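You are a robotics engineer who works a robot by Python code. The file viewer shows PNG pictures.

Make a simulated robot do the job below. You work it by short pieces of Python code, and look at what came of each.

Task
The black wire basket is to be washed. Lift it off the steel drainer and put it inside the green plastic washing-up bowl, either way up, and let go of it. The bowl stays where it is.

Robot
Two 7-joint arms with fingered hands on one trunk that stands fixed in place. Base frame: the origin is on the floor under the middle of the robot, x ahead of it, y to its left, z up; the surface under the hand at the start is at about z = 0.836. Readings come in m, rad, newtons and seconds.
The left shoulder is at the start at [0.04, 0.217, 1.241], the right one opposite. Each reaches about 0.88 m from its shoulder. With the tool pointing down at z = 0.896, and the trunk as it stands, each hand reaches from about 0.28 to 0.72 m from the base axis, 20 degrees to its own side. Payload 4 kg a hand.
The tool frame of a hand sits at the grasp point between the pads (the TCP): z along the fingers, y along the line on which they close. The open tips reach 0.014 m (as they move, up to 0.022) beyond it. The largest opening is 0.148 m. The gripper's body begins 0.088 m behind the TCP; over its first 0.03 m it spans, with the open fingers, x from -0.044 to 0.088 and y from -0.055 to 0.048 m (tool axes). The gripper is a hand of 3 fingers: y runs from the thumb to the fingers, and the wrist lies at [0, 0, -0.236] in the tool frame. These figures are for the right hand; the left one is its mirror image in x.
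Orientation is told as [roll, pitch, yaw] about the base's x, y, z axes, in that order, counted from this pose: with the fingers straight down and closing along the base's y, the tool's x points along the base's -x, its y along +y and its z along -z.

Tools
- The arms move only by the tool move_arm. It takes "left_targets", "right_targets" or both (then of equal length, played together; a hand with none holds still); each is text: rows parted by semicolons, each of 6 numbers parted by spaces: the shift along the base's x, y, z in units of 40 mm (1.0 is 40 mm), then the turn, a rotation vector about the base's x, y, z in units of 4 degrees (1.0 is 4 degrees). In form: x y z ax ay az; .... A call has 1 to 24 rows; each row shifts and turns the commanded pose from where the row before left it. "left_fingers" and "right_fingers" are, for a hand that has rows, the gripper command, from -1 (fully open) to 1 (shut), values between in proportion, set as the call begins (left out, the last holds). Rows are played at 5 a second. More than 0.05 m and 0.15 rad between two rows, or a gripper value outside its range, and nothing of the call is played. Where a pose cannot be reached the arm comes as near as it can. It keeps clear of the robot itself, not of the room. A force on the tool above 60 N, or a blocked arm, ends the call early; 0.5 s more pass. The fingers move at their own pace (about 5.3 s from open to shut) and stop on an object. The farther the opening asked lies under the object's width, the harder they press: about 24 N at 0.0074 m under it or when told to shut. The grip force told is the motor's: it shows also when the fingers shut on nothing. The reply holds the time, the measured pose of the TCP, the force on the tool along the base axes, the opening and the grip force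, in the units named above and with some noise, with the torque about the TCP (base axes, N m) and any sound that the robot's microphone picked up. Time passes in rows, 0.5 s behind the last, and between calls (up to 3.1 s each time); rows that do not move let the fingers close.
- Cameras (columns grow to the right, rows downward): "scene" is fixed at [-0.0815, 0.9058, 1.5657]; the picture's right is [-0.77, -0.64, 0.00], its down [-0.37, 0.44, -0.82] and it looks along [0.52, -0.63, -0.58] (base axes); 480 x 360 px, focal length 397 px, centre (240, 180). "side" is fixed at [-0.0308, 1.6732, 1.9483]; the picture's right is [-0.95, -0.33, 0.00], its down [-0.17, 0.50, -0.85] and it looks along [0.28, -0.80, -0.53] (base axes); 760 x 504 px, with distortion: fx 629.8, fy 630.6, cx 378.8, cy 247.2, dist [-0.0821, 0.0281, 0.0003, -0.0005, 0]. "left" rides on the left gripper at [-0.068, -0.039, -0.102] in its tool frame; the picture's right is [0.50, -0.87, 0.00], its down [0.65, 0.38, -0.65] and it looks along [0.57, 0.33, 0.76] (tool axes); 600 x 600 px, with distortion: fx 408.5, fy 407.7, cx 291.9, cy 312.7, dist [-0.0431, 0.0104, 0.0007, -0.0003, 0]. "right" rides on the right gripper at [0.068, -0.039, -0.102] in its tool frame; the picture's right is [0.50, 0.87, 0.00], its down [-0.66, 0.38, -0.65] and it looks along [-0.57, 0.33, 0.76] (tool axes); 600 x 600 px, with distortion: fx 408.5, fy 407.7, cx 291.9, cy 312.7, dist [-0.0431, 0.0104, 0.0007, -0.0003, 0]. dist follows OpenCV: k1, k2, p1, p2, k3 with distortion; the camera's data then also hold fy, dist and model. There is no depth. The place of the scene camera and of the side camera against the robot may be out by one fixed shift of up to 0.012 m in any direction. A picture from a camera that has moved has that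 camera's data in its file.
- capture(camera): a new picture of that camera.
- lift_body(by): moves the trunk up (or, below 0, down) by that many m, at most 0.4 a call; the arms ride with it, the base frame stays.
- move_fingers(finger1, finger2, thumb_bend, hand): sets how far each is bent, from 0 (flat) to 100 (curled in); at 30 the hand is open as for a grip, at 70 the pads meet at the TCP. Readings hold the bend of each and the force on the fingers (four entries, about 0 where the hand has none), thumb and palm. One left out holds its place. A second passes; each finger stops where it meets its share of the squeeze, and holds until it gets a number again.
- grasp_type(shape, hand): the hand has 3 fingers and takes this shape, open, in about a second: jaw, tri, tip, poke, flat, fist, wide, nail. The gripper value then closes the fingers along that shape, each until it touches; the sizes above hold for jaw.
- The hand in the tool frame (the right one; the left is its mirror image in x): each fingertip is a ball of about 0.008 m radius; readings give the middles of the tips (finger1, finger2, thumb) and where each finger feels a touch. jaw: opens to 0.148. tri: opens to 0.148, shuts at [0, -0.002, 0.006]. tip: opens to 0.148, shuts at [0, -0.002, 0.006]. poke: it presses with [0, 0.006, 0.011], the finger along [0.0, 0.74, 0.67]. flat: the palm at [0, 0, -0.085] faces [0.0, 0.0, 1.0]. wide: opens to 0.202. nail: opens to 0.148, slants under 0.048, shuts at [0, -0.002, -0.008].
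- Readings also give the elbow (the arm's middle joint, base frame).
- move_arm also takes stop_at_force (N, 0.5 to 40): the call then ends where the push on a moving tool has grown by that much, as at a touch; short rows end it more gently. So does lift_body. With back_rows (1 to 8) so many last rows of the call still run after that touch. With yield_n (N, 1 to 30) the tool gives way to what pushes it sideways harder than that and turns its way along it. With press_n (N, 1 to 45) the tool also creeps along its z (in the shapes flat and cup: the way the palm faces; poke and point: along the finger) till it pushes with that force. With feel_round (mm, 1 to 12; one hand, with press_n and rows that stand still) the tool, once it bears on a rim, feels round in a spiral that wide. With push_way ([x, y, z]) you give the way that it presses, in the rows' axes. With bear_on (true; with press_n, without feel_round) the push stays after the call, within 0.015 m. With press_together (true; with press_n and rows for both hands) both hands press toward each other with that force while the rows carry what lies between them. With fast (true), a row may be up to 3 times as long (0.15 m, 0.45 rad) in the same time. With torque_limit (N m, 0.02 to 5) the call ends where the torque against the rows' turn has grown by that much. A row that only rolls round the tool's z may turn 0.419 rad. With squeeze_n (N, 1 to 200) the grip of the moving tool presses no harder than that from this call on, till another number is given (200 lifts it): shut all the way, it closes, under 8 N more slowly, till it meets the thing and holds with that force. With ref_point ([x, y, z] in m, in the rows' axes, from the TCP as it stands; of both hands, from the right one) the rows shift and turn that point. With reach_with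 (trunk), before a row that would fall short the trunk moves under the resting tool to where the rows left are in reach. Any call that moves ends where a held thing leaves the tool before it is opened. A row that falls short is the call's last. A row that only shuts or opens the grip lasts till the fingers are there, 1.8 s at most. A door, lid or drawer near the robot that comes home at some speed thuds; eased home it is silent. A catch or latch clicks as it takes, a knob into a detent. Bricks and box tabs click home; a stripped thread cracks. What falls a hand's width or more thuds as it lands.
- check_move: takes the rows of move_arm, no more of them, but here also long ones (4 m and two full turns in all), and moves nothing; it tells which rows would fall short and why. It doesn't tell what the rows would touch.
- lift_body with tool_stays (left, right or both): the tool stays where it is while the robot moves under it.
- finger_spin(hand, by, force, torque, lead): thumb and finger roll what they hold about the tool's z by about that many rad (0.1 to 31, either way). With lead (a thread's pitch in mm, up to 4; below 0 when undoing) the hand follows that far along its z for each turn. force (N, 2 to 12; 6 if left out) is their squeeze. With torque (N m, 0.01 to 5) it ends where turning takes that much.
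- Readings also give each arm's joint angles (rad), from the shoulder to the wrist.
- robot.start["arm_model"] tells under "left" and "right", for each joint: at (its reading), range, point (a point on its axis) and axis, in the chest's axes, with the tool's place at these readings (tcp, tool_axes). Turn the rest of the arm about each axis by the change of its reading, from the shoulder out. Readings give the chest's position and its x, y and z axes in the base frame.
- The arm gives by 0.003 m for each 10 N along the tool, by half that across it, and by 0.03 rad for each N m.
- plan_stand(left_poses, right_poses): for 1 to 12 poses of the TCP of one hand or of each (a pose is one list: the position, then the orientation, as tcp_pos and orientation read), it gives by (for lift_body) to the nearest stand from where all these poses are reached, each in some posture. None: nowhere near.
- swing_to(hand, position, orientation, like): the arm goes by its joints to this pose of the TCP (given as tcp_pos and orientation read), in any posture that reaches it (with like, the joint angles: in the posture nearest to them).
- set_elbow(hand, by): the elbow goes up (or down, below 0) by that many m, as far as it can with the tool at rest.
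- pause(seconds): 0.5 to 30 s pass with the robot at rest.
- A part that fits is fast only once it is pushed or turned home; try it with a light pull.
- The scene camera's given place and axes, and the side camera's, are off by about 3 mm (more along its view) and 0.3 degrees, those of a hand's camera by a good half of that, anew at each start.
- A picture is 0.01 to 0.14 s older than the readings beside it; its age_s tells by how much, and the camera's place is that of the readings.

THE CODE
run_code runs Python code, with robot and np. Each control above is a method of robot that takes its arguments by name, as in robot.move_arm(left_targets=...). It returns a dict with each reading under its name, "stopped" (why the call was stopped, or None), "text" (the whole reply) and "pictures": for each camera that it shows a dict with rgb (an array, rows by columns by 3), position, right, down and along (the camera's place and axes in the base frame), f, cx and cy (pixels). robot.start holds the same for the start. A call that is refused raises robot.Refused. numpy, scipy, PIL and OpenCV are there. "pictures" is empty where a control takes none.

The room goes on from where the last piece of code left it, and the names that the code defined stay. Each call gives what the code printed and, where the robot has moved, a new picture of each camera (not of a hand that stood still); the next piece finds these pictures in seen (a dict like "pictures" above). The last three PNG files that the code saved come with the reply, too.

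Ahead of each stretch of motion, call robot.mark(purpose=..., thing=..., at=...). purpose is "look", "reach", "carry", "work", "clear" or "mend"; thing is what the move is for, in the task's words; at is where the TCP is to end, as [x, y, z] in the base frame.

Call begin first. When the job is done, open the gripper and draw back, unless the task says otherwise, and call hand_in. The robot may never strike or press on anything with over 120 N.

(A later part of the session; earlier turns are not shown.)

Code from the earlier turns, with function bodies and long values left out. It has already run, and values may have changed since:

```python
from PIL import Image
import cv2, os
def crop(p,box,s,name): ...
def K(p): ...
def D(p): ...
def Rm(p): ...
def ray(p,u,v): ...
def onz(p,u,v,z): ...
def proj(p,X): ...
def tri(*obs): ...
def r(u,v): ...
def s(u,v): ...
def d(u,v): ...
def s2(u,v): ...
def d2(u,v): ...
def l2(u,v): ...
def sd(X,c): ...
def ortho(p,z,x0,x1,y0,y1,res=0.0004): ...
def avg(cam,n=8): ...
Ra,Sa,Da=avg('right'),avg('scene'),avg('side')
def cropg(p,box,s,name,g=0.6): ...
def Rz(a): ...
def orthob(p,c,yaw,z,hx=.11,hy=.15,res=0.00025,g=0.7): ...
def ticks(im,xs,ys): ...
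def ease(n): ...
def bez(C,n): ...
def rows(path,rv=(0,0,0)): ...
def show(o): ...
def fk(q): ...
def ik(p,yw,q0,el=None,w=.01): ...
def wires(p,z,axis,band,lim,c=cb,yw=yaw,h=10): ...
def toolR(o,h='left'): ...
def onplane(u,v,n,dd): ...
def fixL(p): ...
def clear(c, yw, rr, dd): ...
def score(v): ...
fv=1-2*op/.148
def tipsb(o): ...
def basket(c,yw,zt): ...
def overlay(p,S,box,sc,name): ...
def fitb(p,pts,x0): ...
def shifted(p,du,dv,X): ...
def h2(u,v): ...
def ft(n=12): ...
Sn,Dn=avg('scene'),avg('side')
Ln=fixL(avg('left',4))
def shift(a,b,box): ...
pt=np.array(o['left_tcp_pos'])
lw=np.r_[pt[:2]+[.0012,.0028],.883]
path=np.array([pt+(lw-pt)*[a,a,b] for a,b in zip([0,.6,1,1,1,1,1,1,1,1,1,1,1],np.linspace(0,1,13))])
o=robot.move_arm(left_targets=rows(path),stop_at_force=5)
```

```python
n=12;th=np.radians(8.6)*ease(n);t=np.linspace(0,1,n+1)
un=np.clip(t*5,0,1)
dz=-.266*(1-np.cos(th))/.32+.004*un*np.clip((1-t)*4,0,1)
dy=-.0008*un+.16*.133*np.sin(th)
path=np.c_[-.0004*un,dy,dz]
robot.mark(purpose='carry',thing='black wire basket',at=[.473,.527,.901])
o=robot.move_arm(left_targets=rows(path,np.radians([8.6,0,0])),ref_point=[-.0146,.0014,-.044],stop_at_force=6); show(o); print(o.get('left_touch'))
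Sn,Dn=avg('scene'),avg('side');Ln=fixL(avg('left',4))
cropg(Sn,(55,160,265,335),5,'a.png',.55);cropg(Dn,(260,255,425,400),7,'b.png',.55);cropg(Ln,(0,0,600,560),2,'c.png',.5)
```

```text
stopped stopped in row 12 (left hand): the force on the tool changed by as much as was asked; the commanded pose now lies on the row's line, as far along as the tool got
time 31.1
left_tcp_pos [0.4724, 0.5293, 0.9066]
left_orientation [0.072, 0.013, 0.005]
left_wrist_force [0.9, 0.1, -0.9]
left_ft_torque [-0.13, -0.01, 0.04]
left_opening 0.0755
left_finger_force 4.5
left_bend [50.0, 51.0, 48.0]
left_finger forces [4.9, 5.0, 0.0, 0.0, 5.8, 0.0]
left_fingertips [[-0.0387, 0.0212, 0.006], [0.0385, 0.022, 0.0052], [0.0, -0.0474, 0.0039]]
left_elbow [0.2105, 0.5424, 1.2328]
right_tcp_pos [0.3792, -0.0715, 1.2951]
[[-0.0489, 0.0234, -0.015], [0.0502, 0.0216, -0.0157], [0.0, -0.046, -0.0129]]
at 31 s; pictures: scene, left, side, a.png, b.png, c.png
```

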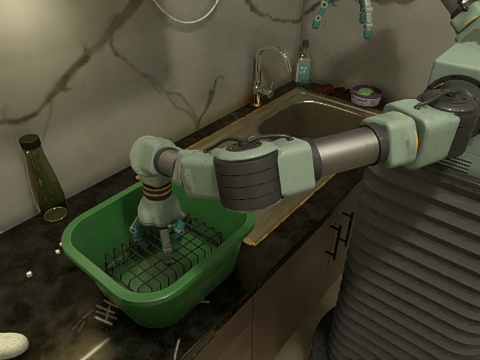

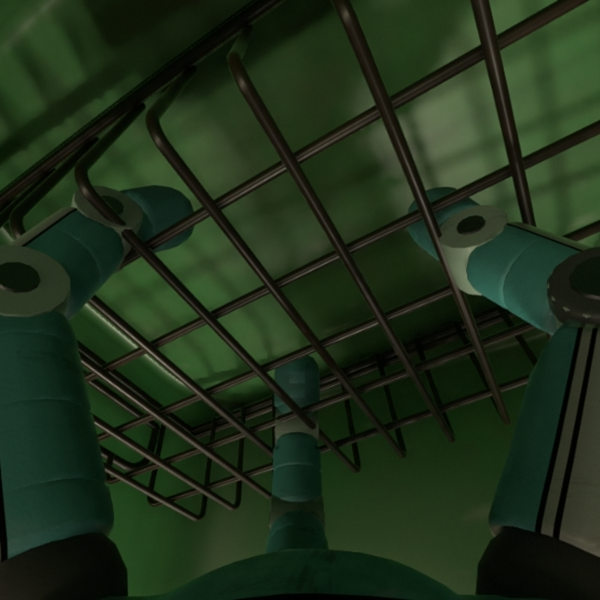

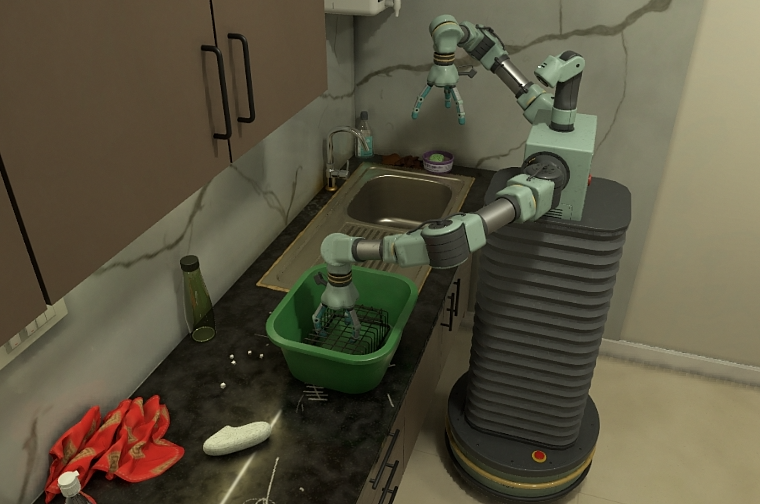

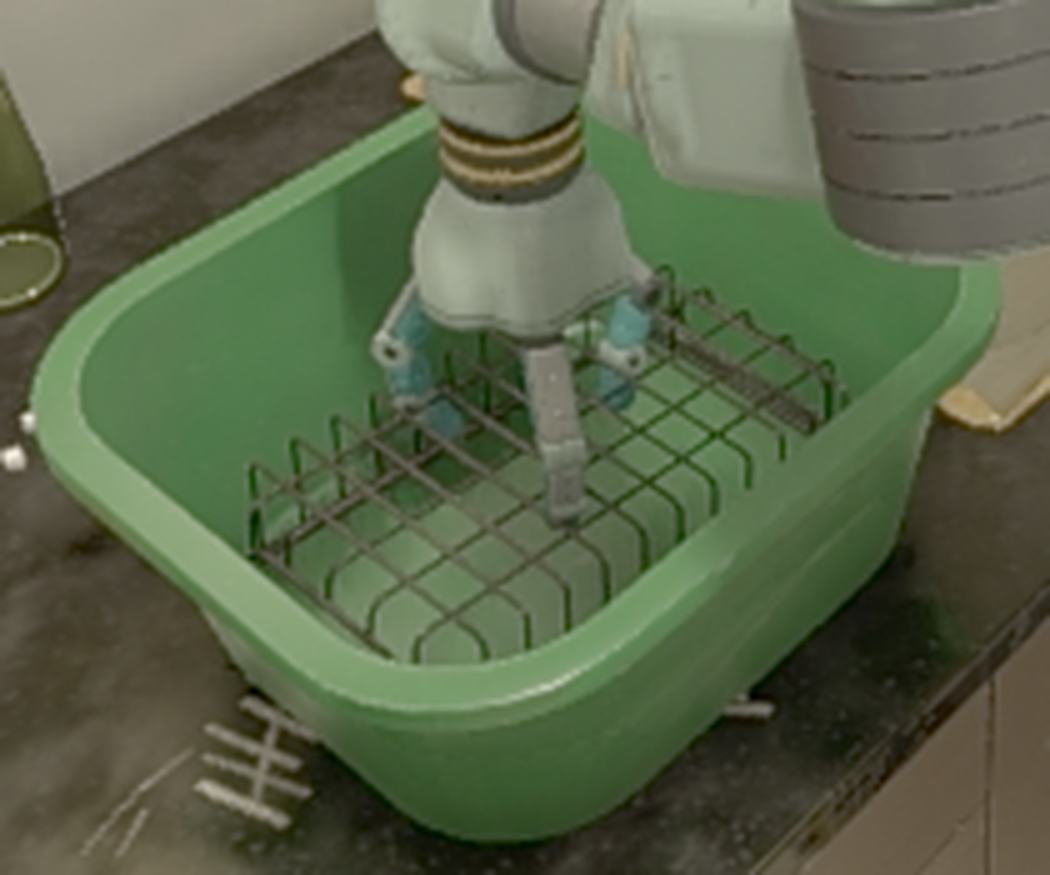

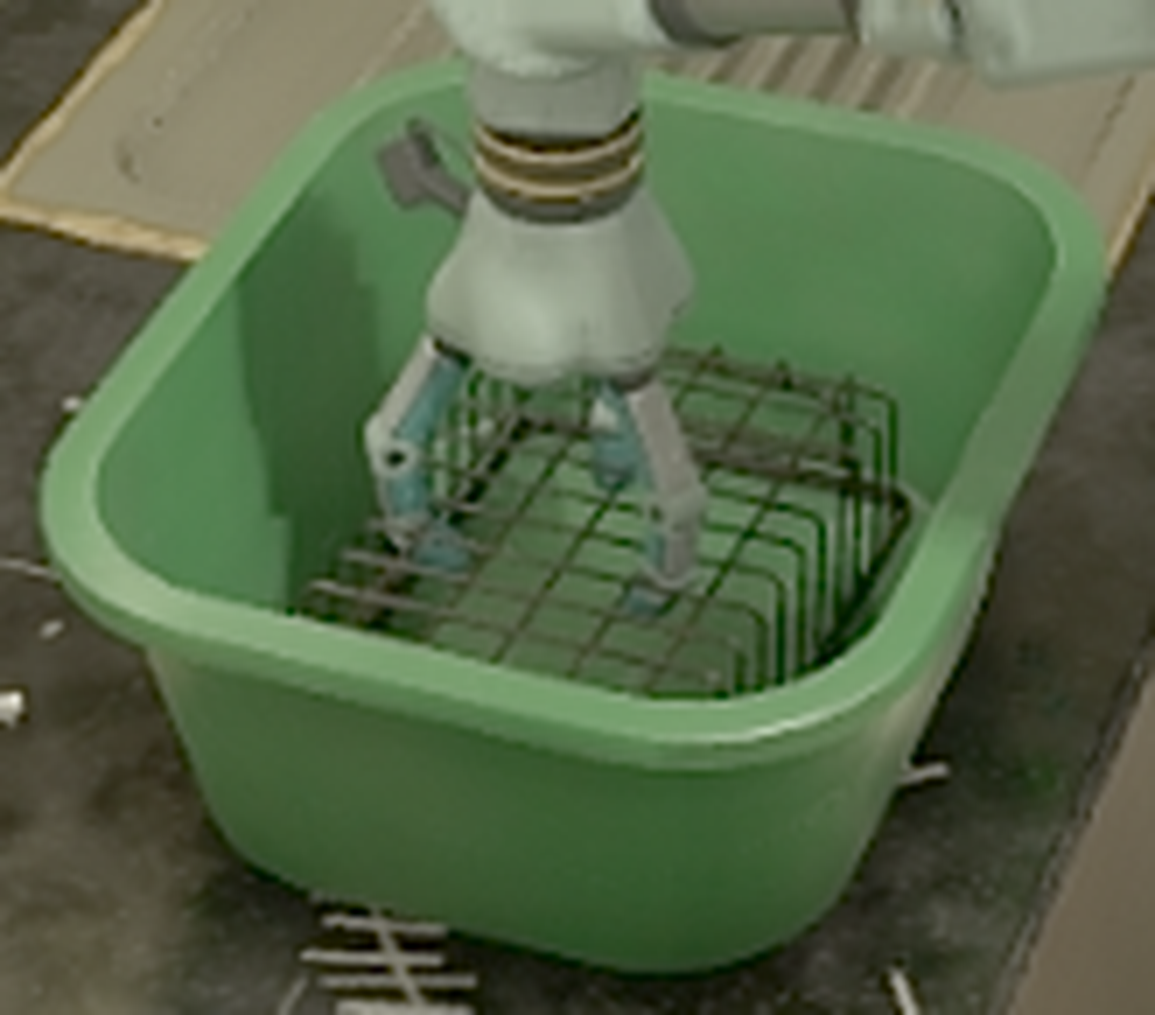

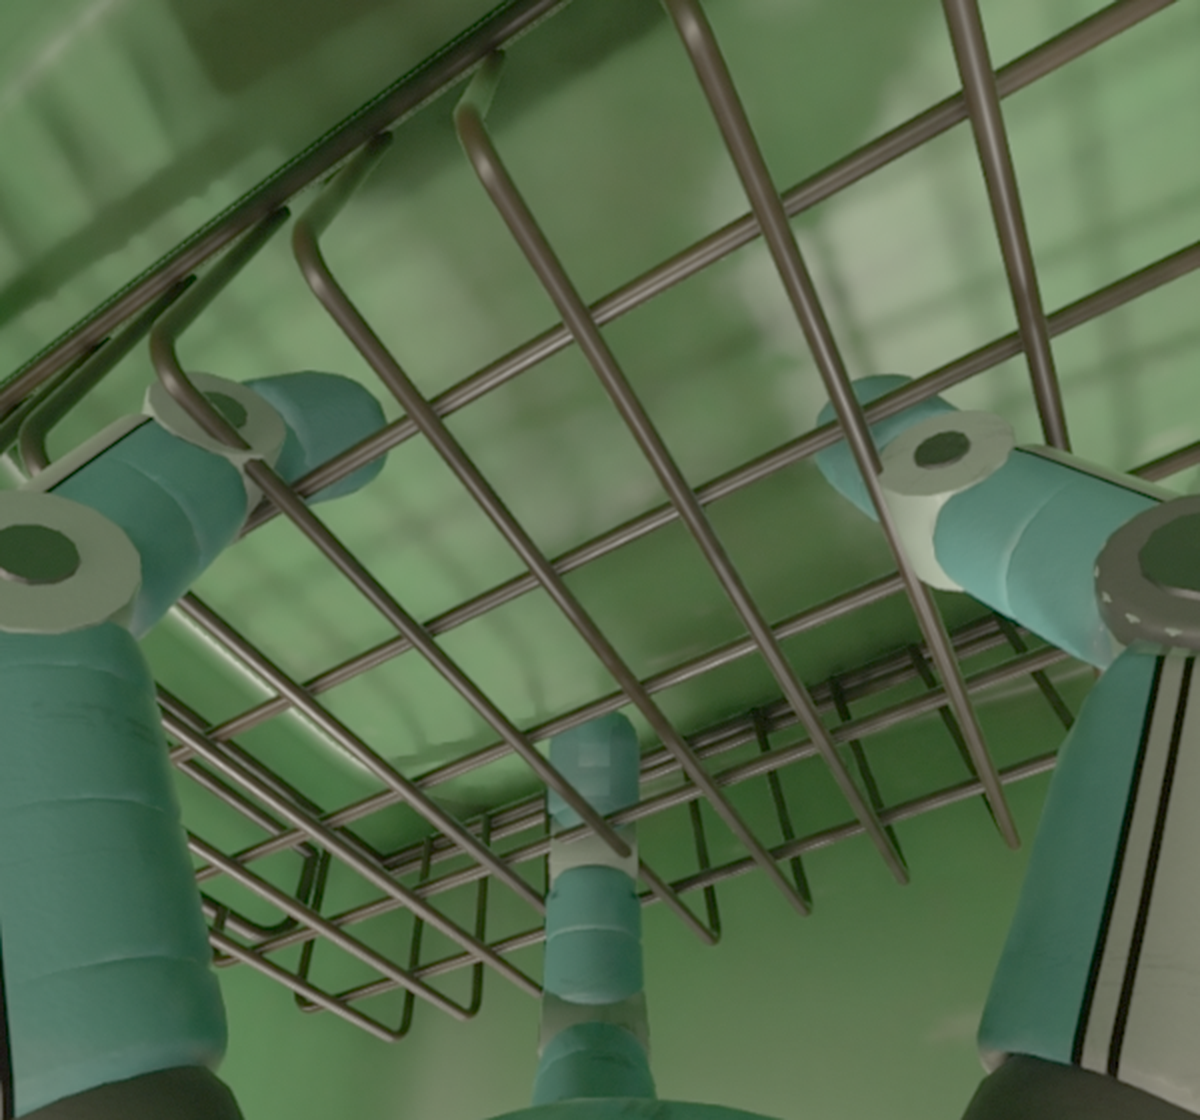

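```python
a=np.radians(6);nrm=np.array([0,-np.sin(a),np.cos(a)]);ey=np.array([0,np.cos(a),np.sin(a)])
pt=np.array(o['left_tcp_pos'])
path=np.array([pt+nrm*h*.001+ey*s_*.001+[-.0004*s_/1.8,0,0] for h,s_ in zip([0,0,.5,2,5,9,14,20,27,34],[0,.6,1.2,1.8,1.8,1.8,1.8,1.8,1.8,1.8])])
robot.mark(purpose='clear',thing='black wire basket',at=path[-1].tolist())
o=robot.move_arm(left_targets=rows(path),left_fingers=fv); show(o); print(o.get('left_touch'))
cropg(avg('scene',4),(55,160,265,335),5,'a.png',.55)
```

```text
stopped None
time 38.2
left_tcp_pos [0.472, 0.5271, 0.9384]
left_orientation [0.083, 0.009, 0.003]
left_wrist_force [0.3, -0.4, -3.8]
left_ft_torque [-0.02, -0.05, -0.01]
left_opening 0.0932
left_finger_force 0.1
left_bend [43.0, 43.0, 46.0]
left_finger forces [22.8, 21.7, 0.0, 0.0, 41.1, 0.0]
left_fingertips [[-0.05, 0.0291, 0.0058], [0.05, 0.028, 0.0059], [-0.0001, -0.052, 0.006]]
left_elbow [0.202, 0.5461, 1.2469]
right_tcp_pos [0.3791, -0.0717, 1.2953]
[[-0.0572, 0.0408, -0.0185], [0.0586, 0.0413, -0.0162], [-0.0001, -0.0649, -0.0155]]
at 39 s; pictures: scene, left, side, a.png
```

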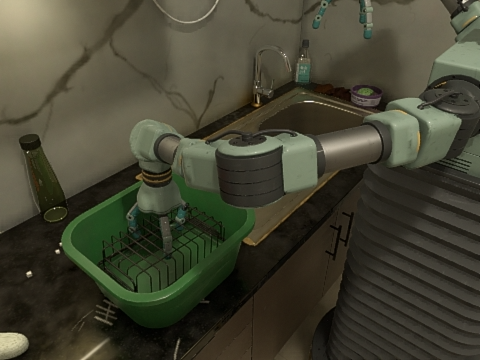

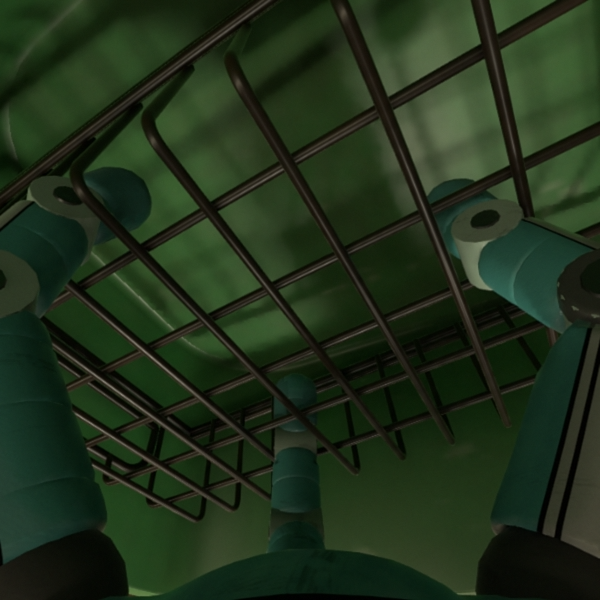

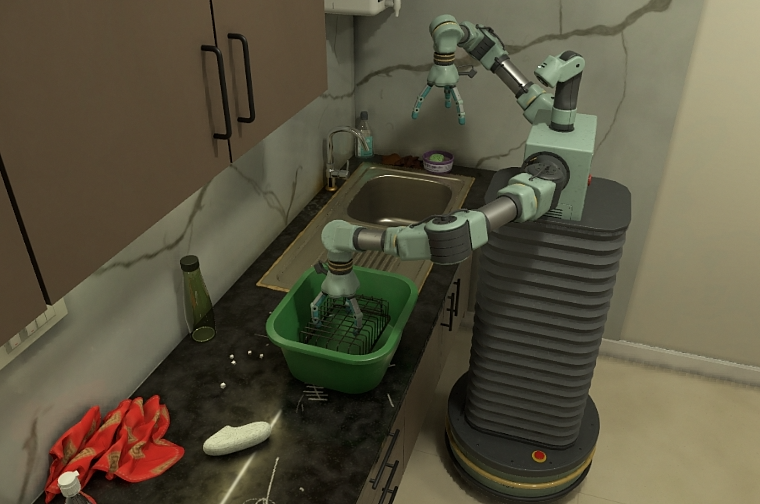

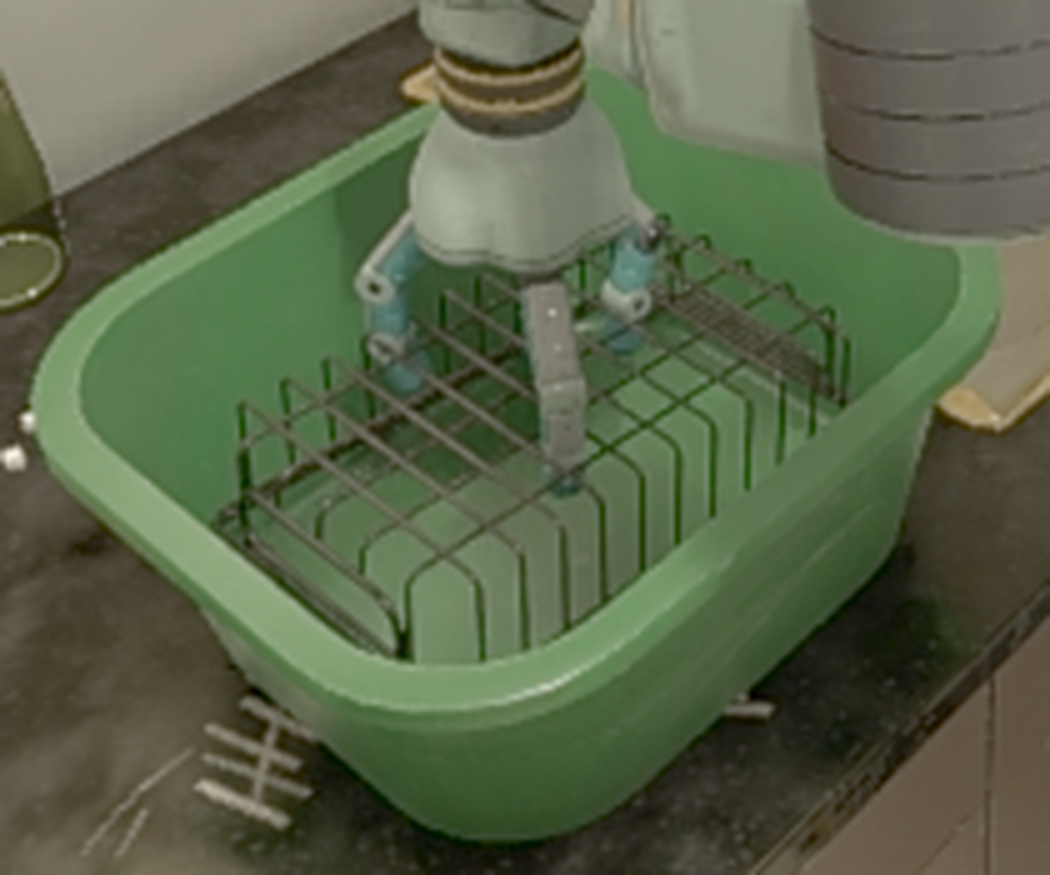

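```python
pt=np.array(o['left_tcp_pos']);lw=np.array([.4722,.5305,.9055])
robot.mark(purpose='mend',thing='black wire basket',at=lw.tolist())
o=robot.move_arm(left_targets=rows(bez([pt,lw],9)),left_fingers=1-2*.0935/.148,stop_at_force=3.5); show(o); print(o.get('left_touch'))
o=robot.move_arm(left_targets='0 0 0 0 0 0',left_fingers=1-2*.088/.148); show(o); print(o.get('left_touch'))
```

```text
stopped stopped in row 4 (left hand): the force on the tool changed by as much as was asked; the commanded pose now lies on the row's line, as far along as the tool got
time 40.2
left_tcp_pos [0.4737, 0.5266, 0.9364]
left_orientation [0.08, 0.011, 0.006]
left_wrist_force [0.6, -1.0, 1.2]
left_ft_torque [-0.14, 0.05, 0.12]
left_opening 0.0833
left_finger_force 5.1
left_bend [45.0, 49.0, 48.0]
left_finger forces [5.4, 0.3, 0.1, 0.0, 5.8, 0.0]
left_fingertips [[-0.0462, 0.0291, 0.0062], [0.0398, 0.0232, 0.006], [0.0004, -0.0493, 0.0058]]
left_elbow [0.2028, 0.5443, 1.2446]
right_tcp_pos [0.3792, -0.0716, 1.2951]
[[-0.0454, 0.0243, 0.0069], [0.042, 0.0219, 0.0149], [-0.0001, -0.044, 0.0082]]
stopped None
time 41.0
left_tcp_pos [0.4726, 0.5272, 0.937]
left_orientation [0.082, 0.012, 0.005]
left_wrist_force [0.0, -0.8, 1.3]
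left_ft_torque [-0.02, 0.06, 0.0]
left_opening 0.0884
left_finger_force 0.0
left_bend [44.0, 48.0, 46.0]
left_finger forces [0.3, 0.6, 0.0, 0.1, 0.4, 0.0]
left_fingertips [[-0.0485, 0.0309, 0.0057], [0.0423, 0.0236, 0.0055], [-0.0005, -0.052, 0.0058]]
left_elbow [0.2013, 0.5411, 1.245]
right_tcp_pos [0.3789, -0.0717, 1.2954]
[[-0.043, 0.0263, 0.0081], [0.0439, 0.0216, 0.0155], [0.0001, -0.0449, 0.0086]]
at 41 s; pictures: scene, left, side
```

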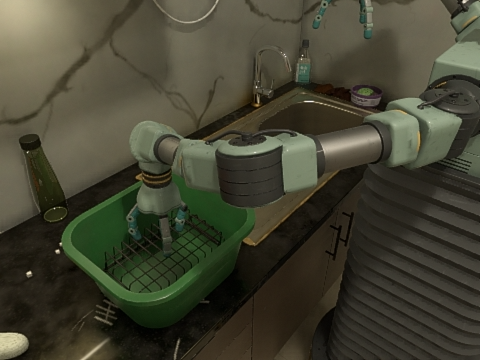

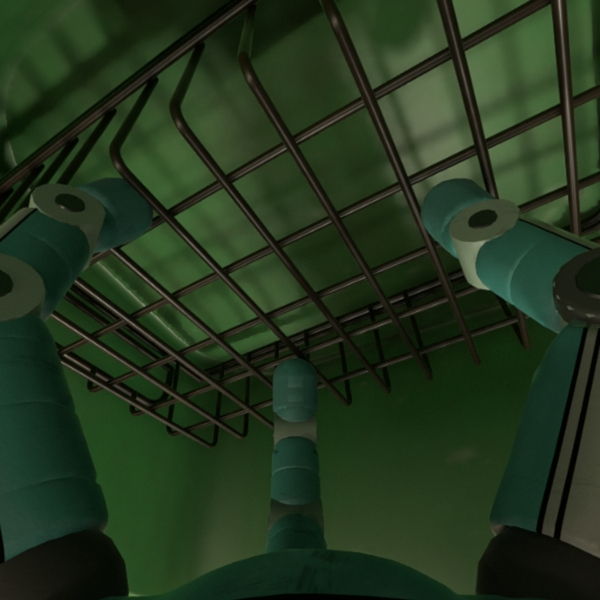

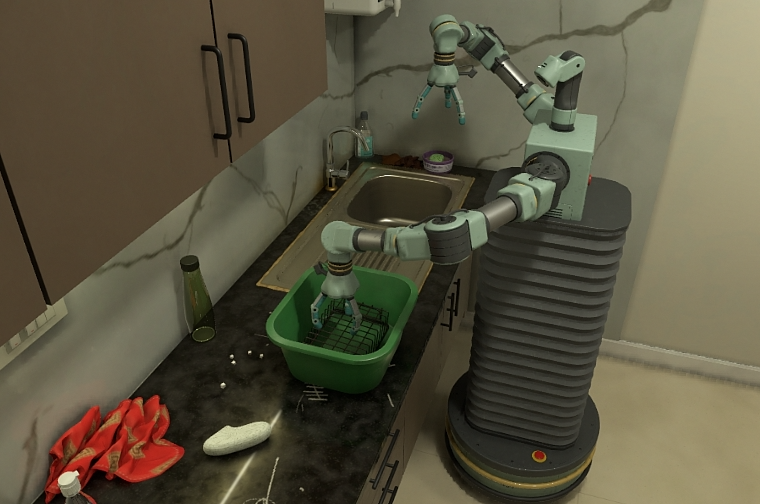

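```python
pt=np.array(o['left_tcp_pos']);end=np.array([.46,.52,1.11])
robot.mark(purpose='clear',thing='black wire basket',at=end.tolist())
o=robot.move_arm(left_targets=rows(np.array([pt+nrm*h for h in (0,.004,.013,.028)]))); show(o)
if o['left_wrist_force'][2]>-1.5 and max(o['left_finger forces'])<.5:
    pt=np.array(o['left_tcp_pos'])
    o=robot.move_arm(left_targets=rows(bez([pt,end],10),-np.array(o['left_orientation'])),left_fingers=-1); print(o['text'])
Sn,Dn=avg('scene'),avg('side');Ln=fixL(avg('left',4))
cropg(Sn,(55,160,265,335),5,'a.png',.55);cropg(Ln,(0,0,600,400),2,'c.png',.5)
df=np.abs(Dn['rgb']*Da['rgb'].mean()/Dn['rgb'].mean()-Da['rgb']);Image.fromarray(np.clip(df*4,0,255).astype(np.uint8)).resize((1520,1008)).save('b.png')
print(shift(Sa,Sn,(55,225,85,275)),shift(Sa,Sn,(120,285,190,312)),shift(Sa,Sn,(232,205,262,250)))
```

```text
stopped None
time 42.1
left_tcp_pos [0.4727, 0.5246, 0.9642]
left_orientation [0.082, 0.01, 0.003]
left_wrist_force [-0.4, 0.2, 0.9]
left_ft_torque [0.01, -0.03, 0.02]
left_opening 0.0892
left_finger_force 0.0
left_bend [46.0, 46.0, 46.0]
left_finger forces [0.0, 0.0, 0.0, 0.1, 0.0, 0.0]
left_fingertips [[-0.046, 0.0272, 0.0066], [0.0453, 0.0261, 0.0058], [-0.0005, -0.052, 0.0058]]
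left_elbow [0.2001, 0.5456, 1.2541]
right_tcp_pos [0.3788, -0.072, 1.2954]
time: 44.6
left_tcp_pos: [0.4608, 0.5207, 1.1114]
left_orientation: [0.0, 0.004, 0.002]
left_wrist_force: [0.2, 0.4, -0.8]
left_ft_torque: [0.01, -0.01, -0.04]
left_opening: 0.1472
left_finger_force: 0.1
left_shape: jaw
left_bend: [29.0, 30.0, 30.0]
left_finger forces: [0.1, 0.0, 0.0, 0.1, 0.0, 0.1]
left_fingertips: [[-0.0708, 0.0409, 0.0057], [0.071, 0.0407, 0.0056], [-0.0003, -0.0821, 0.0061]]
left_joint angles: [2.077, 1.21, -1.934, 1.447, -2.133, 2.105, -2.072]
left_elbow: [0.18, 0.5497, 1.3085]
right_tcp_pos: [0.379, -0.0717, 1.2953]
right_orientation: [-0.001, 0.001, 0.0]
right_wrist_force: [-0.1, -0.2, 0.1]
right_ft_torque: [0.01, 0.06, -0.01]
right_opening: 0.1479
right_finger_force: 0.0
right_shape: jaw
right_bend: [30.0, 30.0, 30.0]
right_finger forces: [0.1, 0.0, 0.0, 0.1, 0.0, 0.0]
right_fingertips: [[0.071, 0.0411, 0.0062], [-0.0715, 0.0409, 0.0058], [-0.0005, -0.0823, 0.0061]]
right_joint angles: [2.19, 0.407, -1.429, 1.738, -1.766, 2.299, 2.19]
right_elbow: [0.3254, -0.3308, 1.4468]
left joints allow a turn about the tool's z of: [0.873, -5.411]
trunk travel left (down, up): [-0.412, 0.094]
chest position: [0.0053, 0.0014, 1.2408]
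chest axes: [[1.0, 0.0, -0.004], [0.0, 1.0, -0.0017], [0.004, 0.0017, 1.0]]
[-0.25  0.14] [-0.6   1.12] [-1.61  2.01]
at 45 s; pictures: scene, left, side, a.png, c.png, b.png
```

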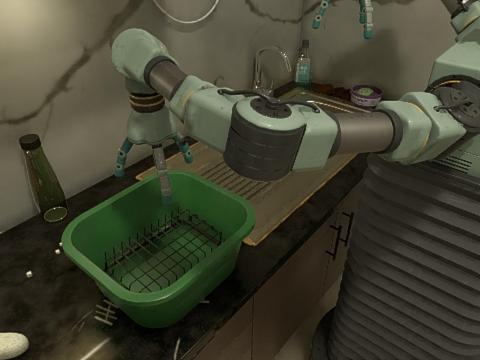

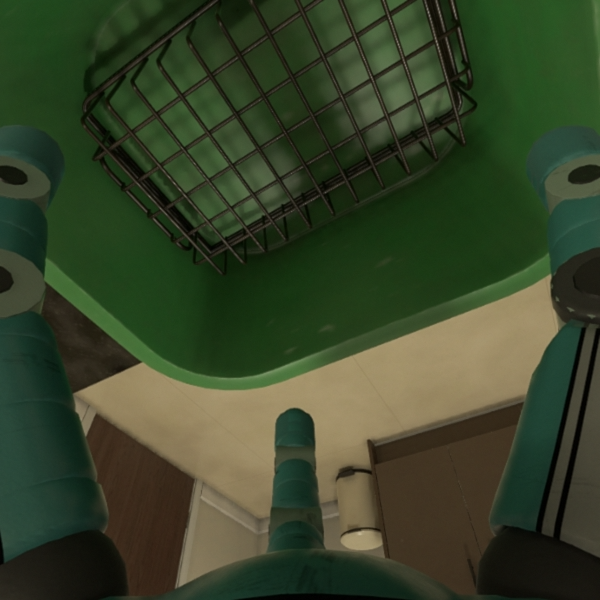

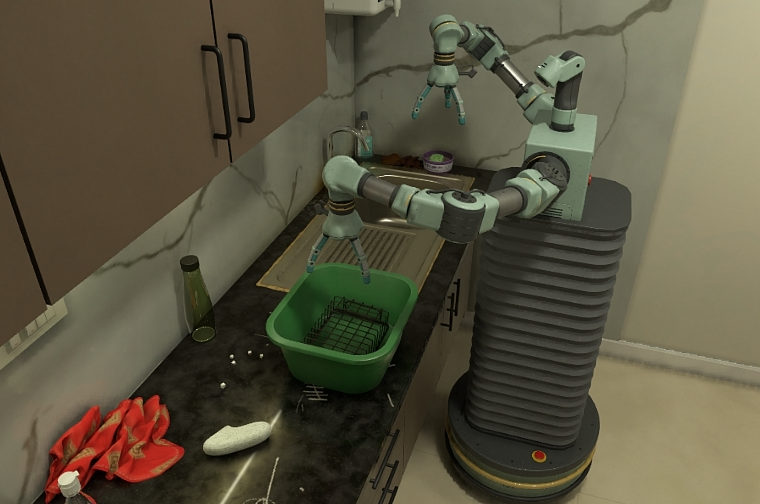

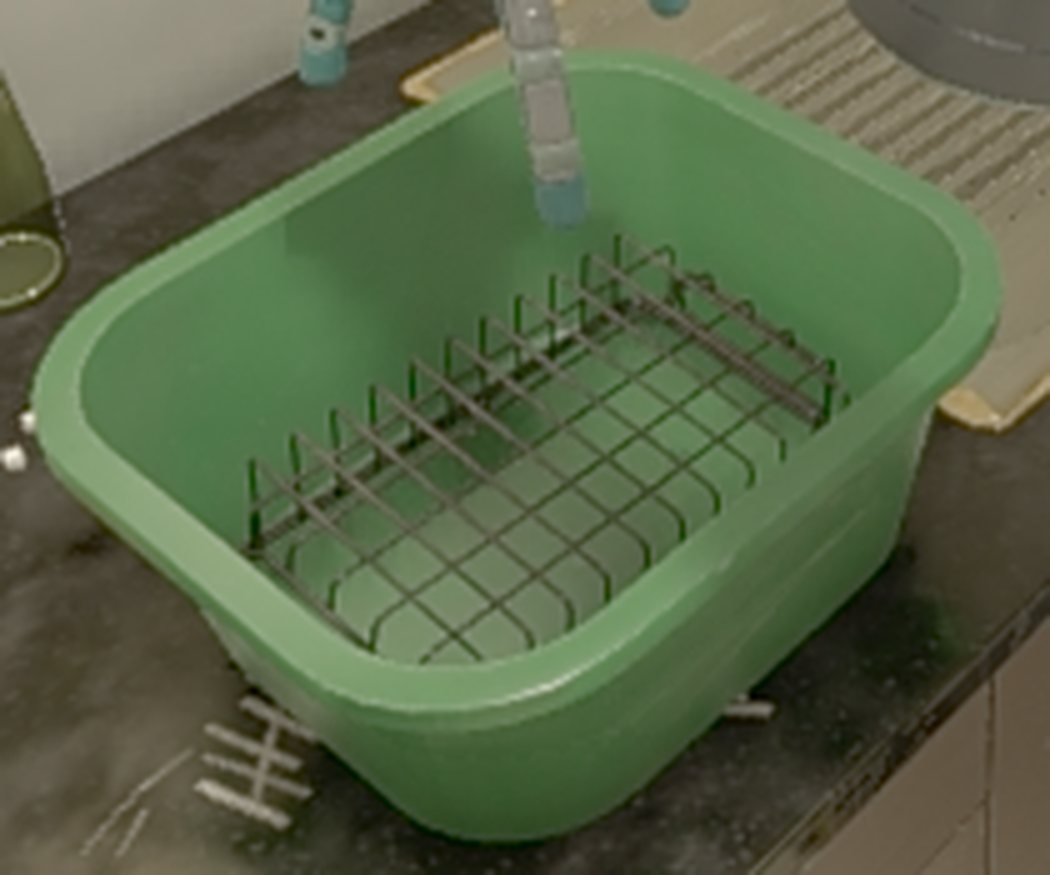

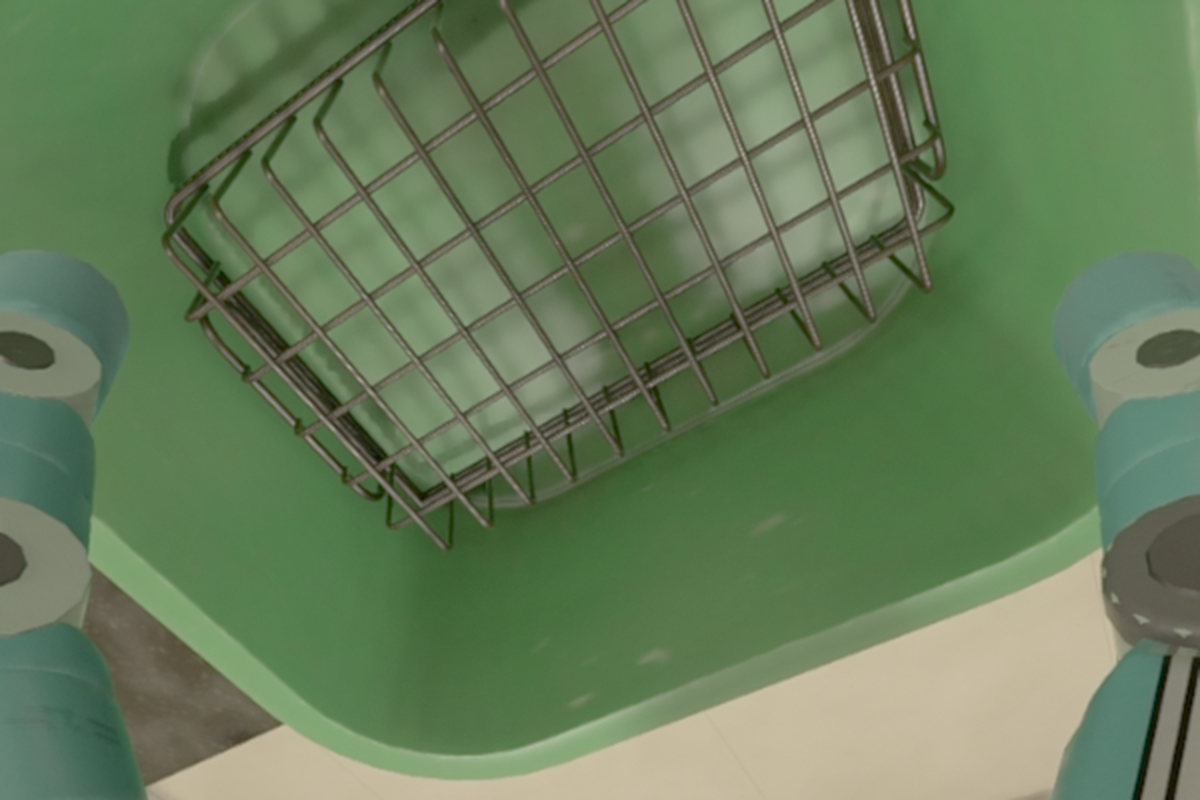

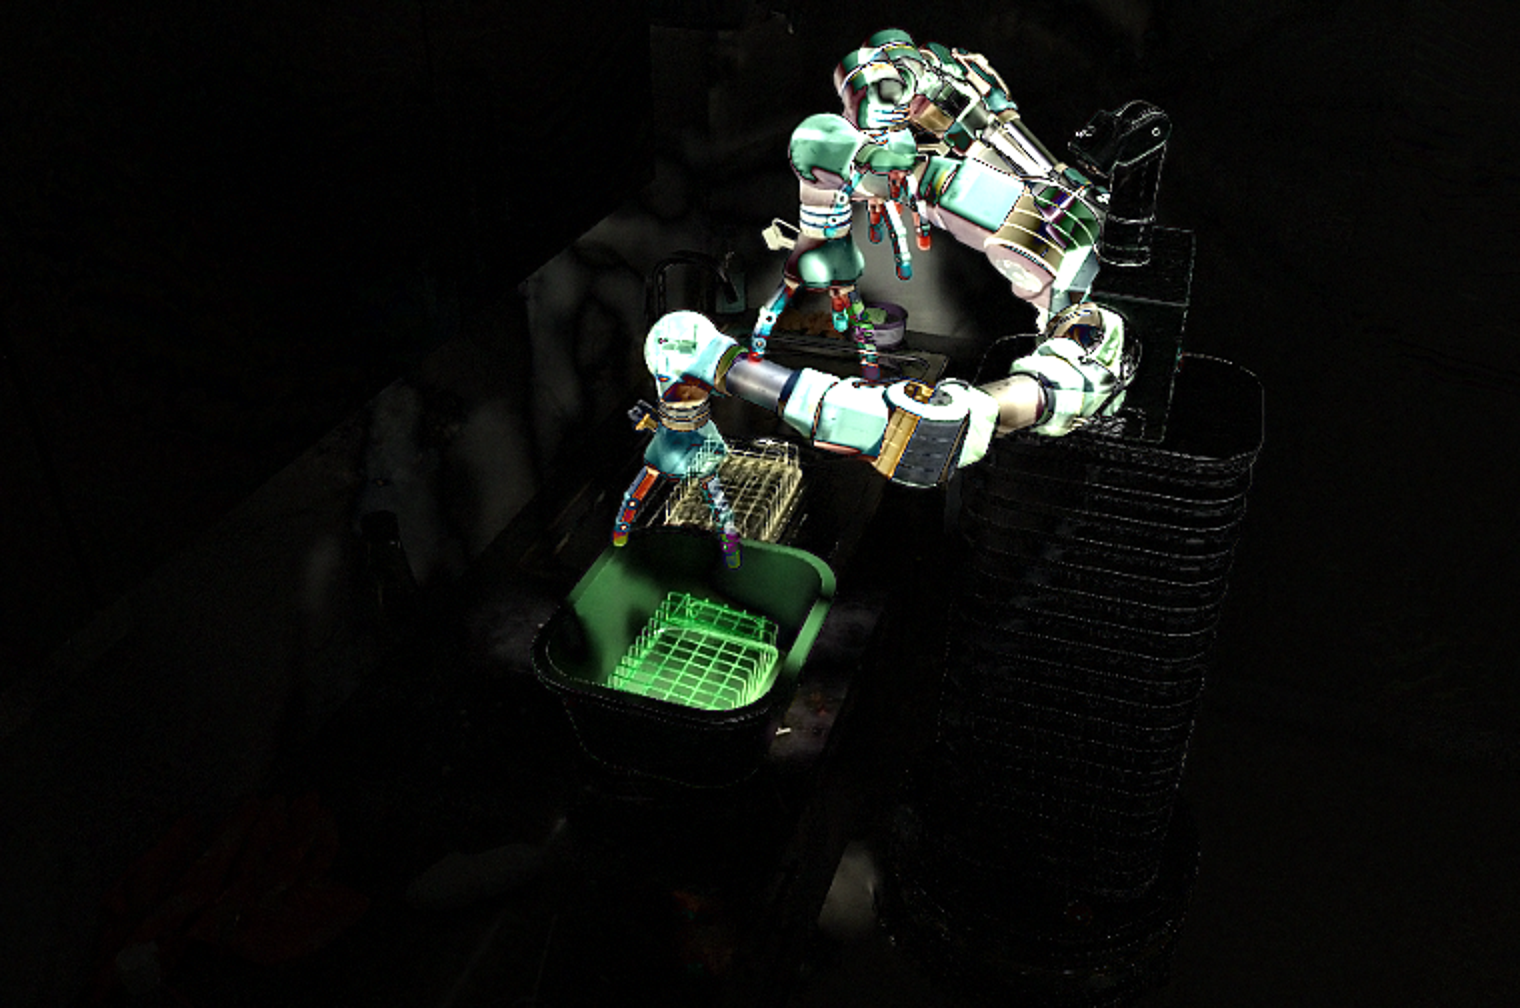

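Request:
hand_in()

```text
Handed in.
```

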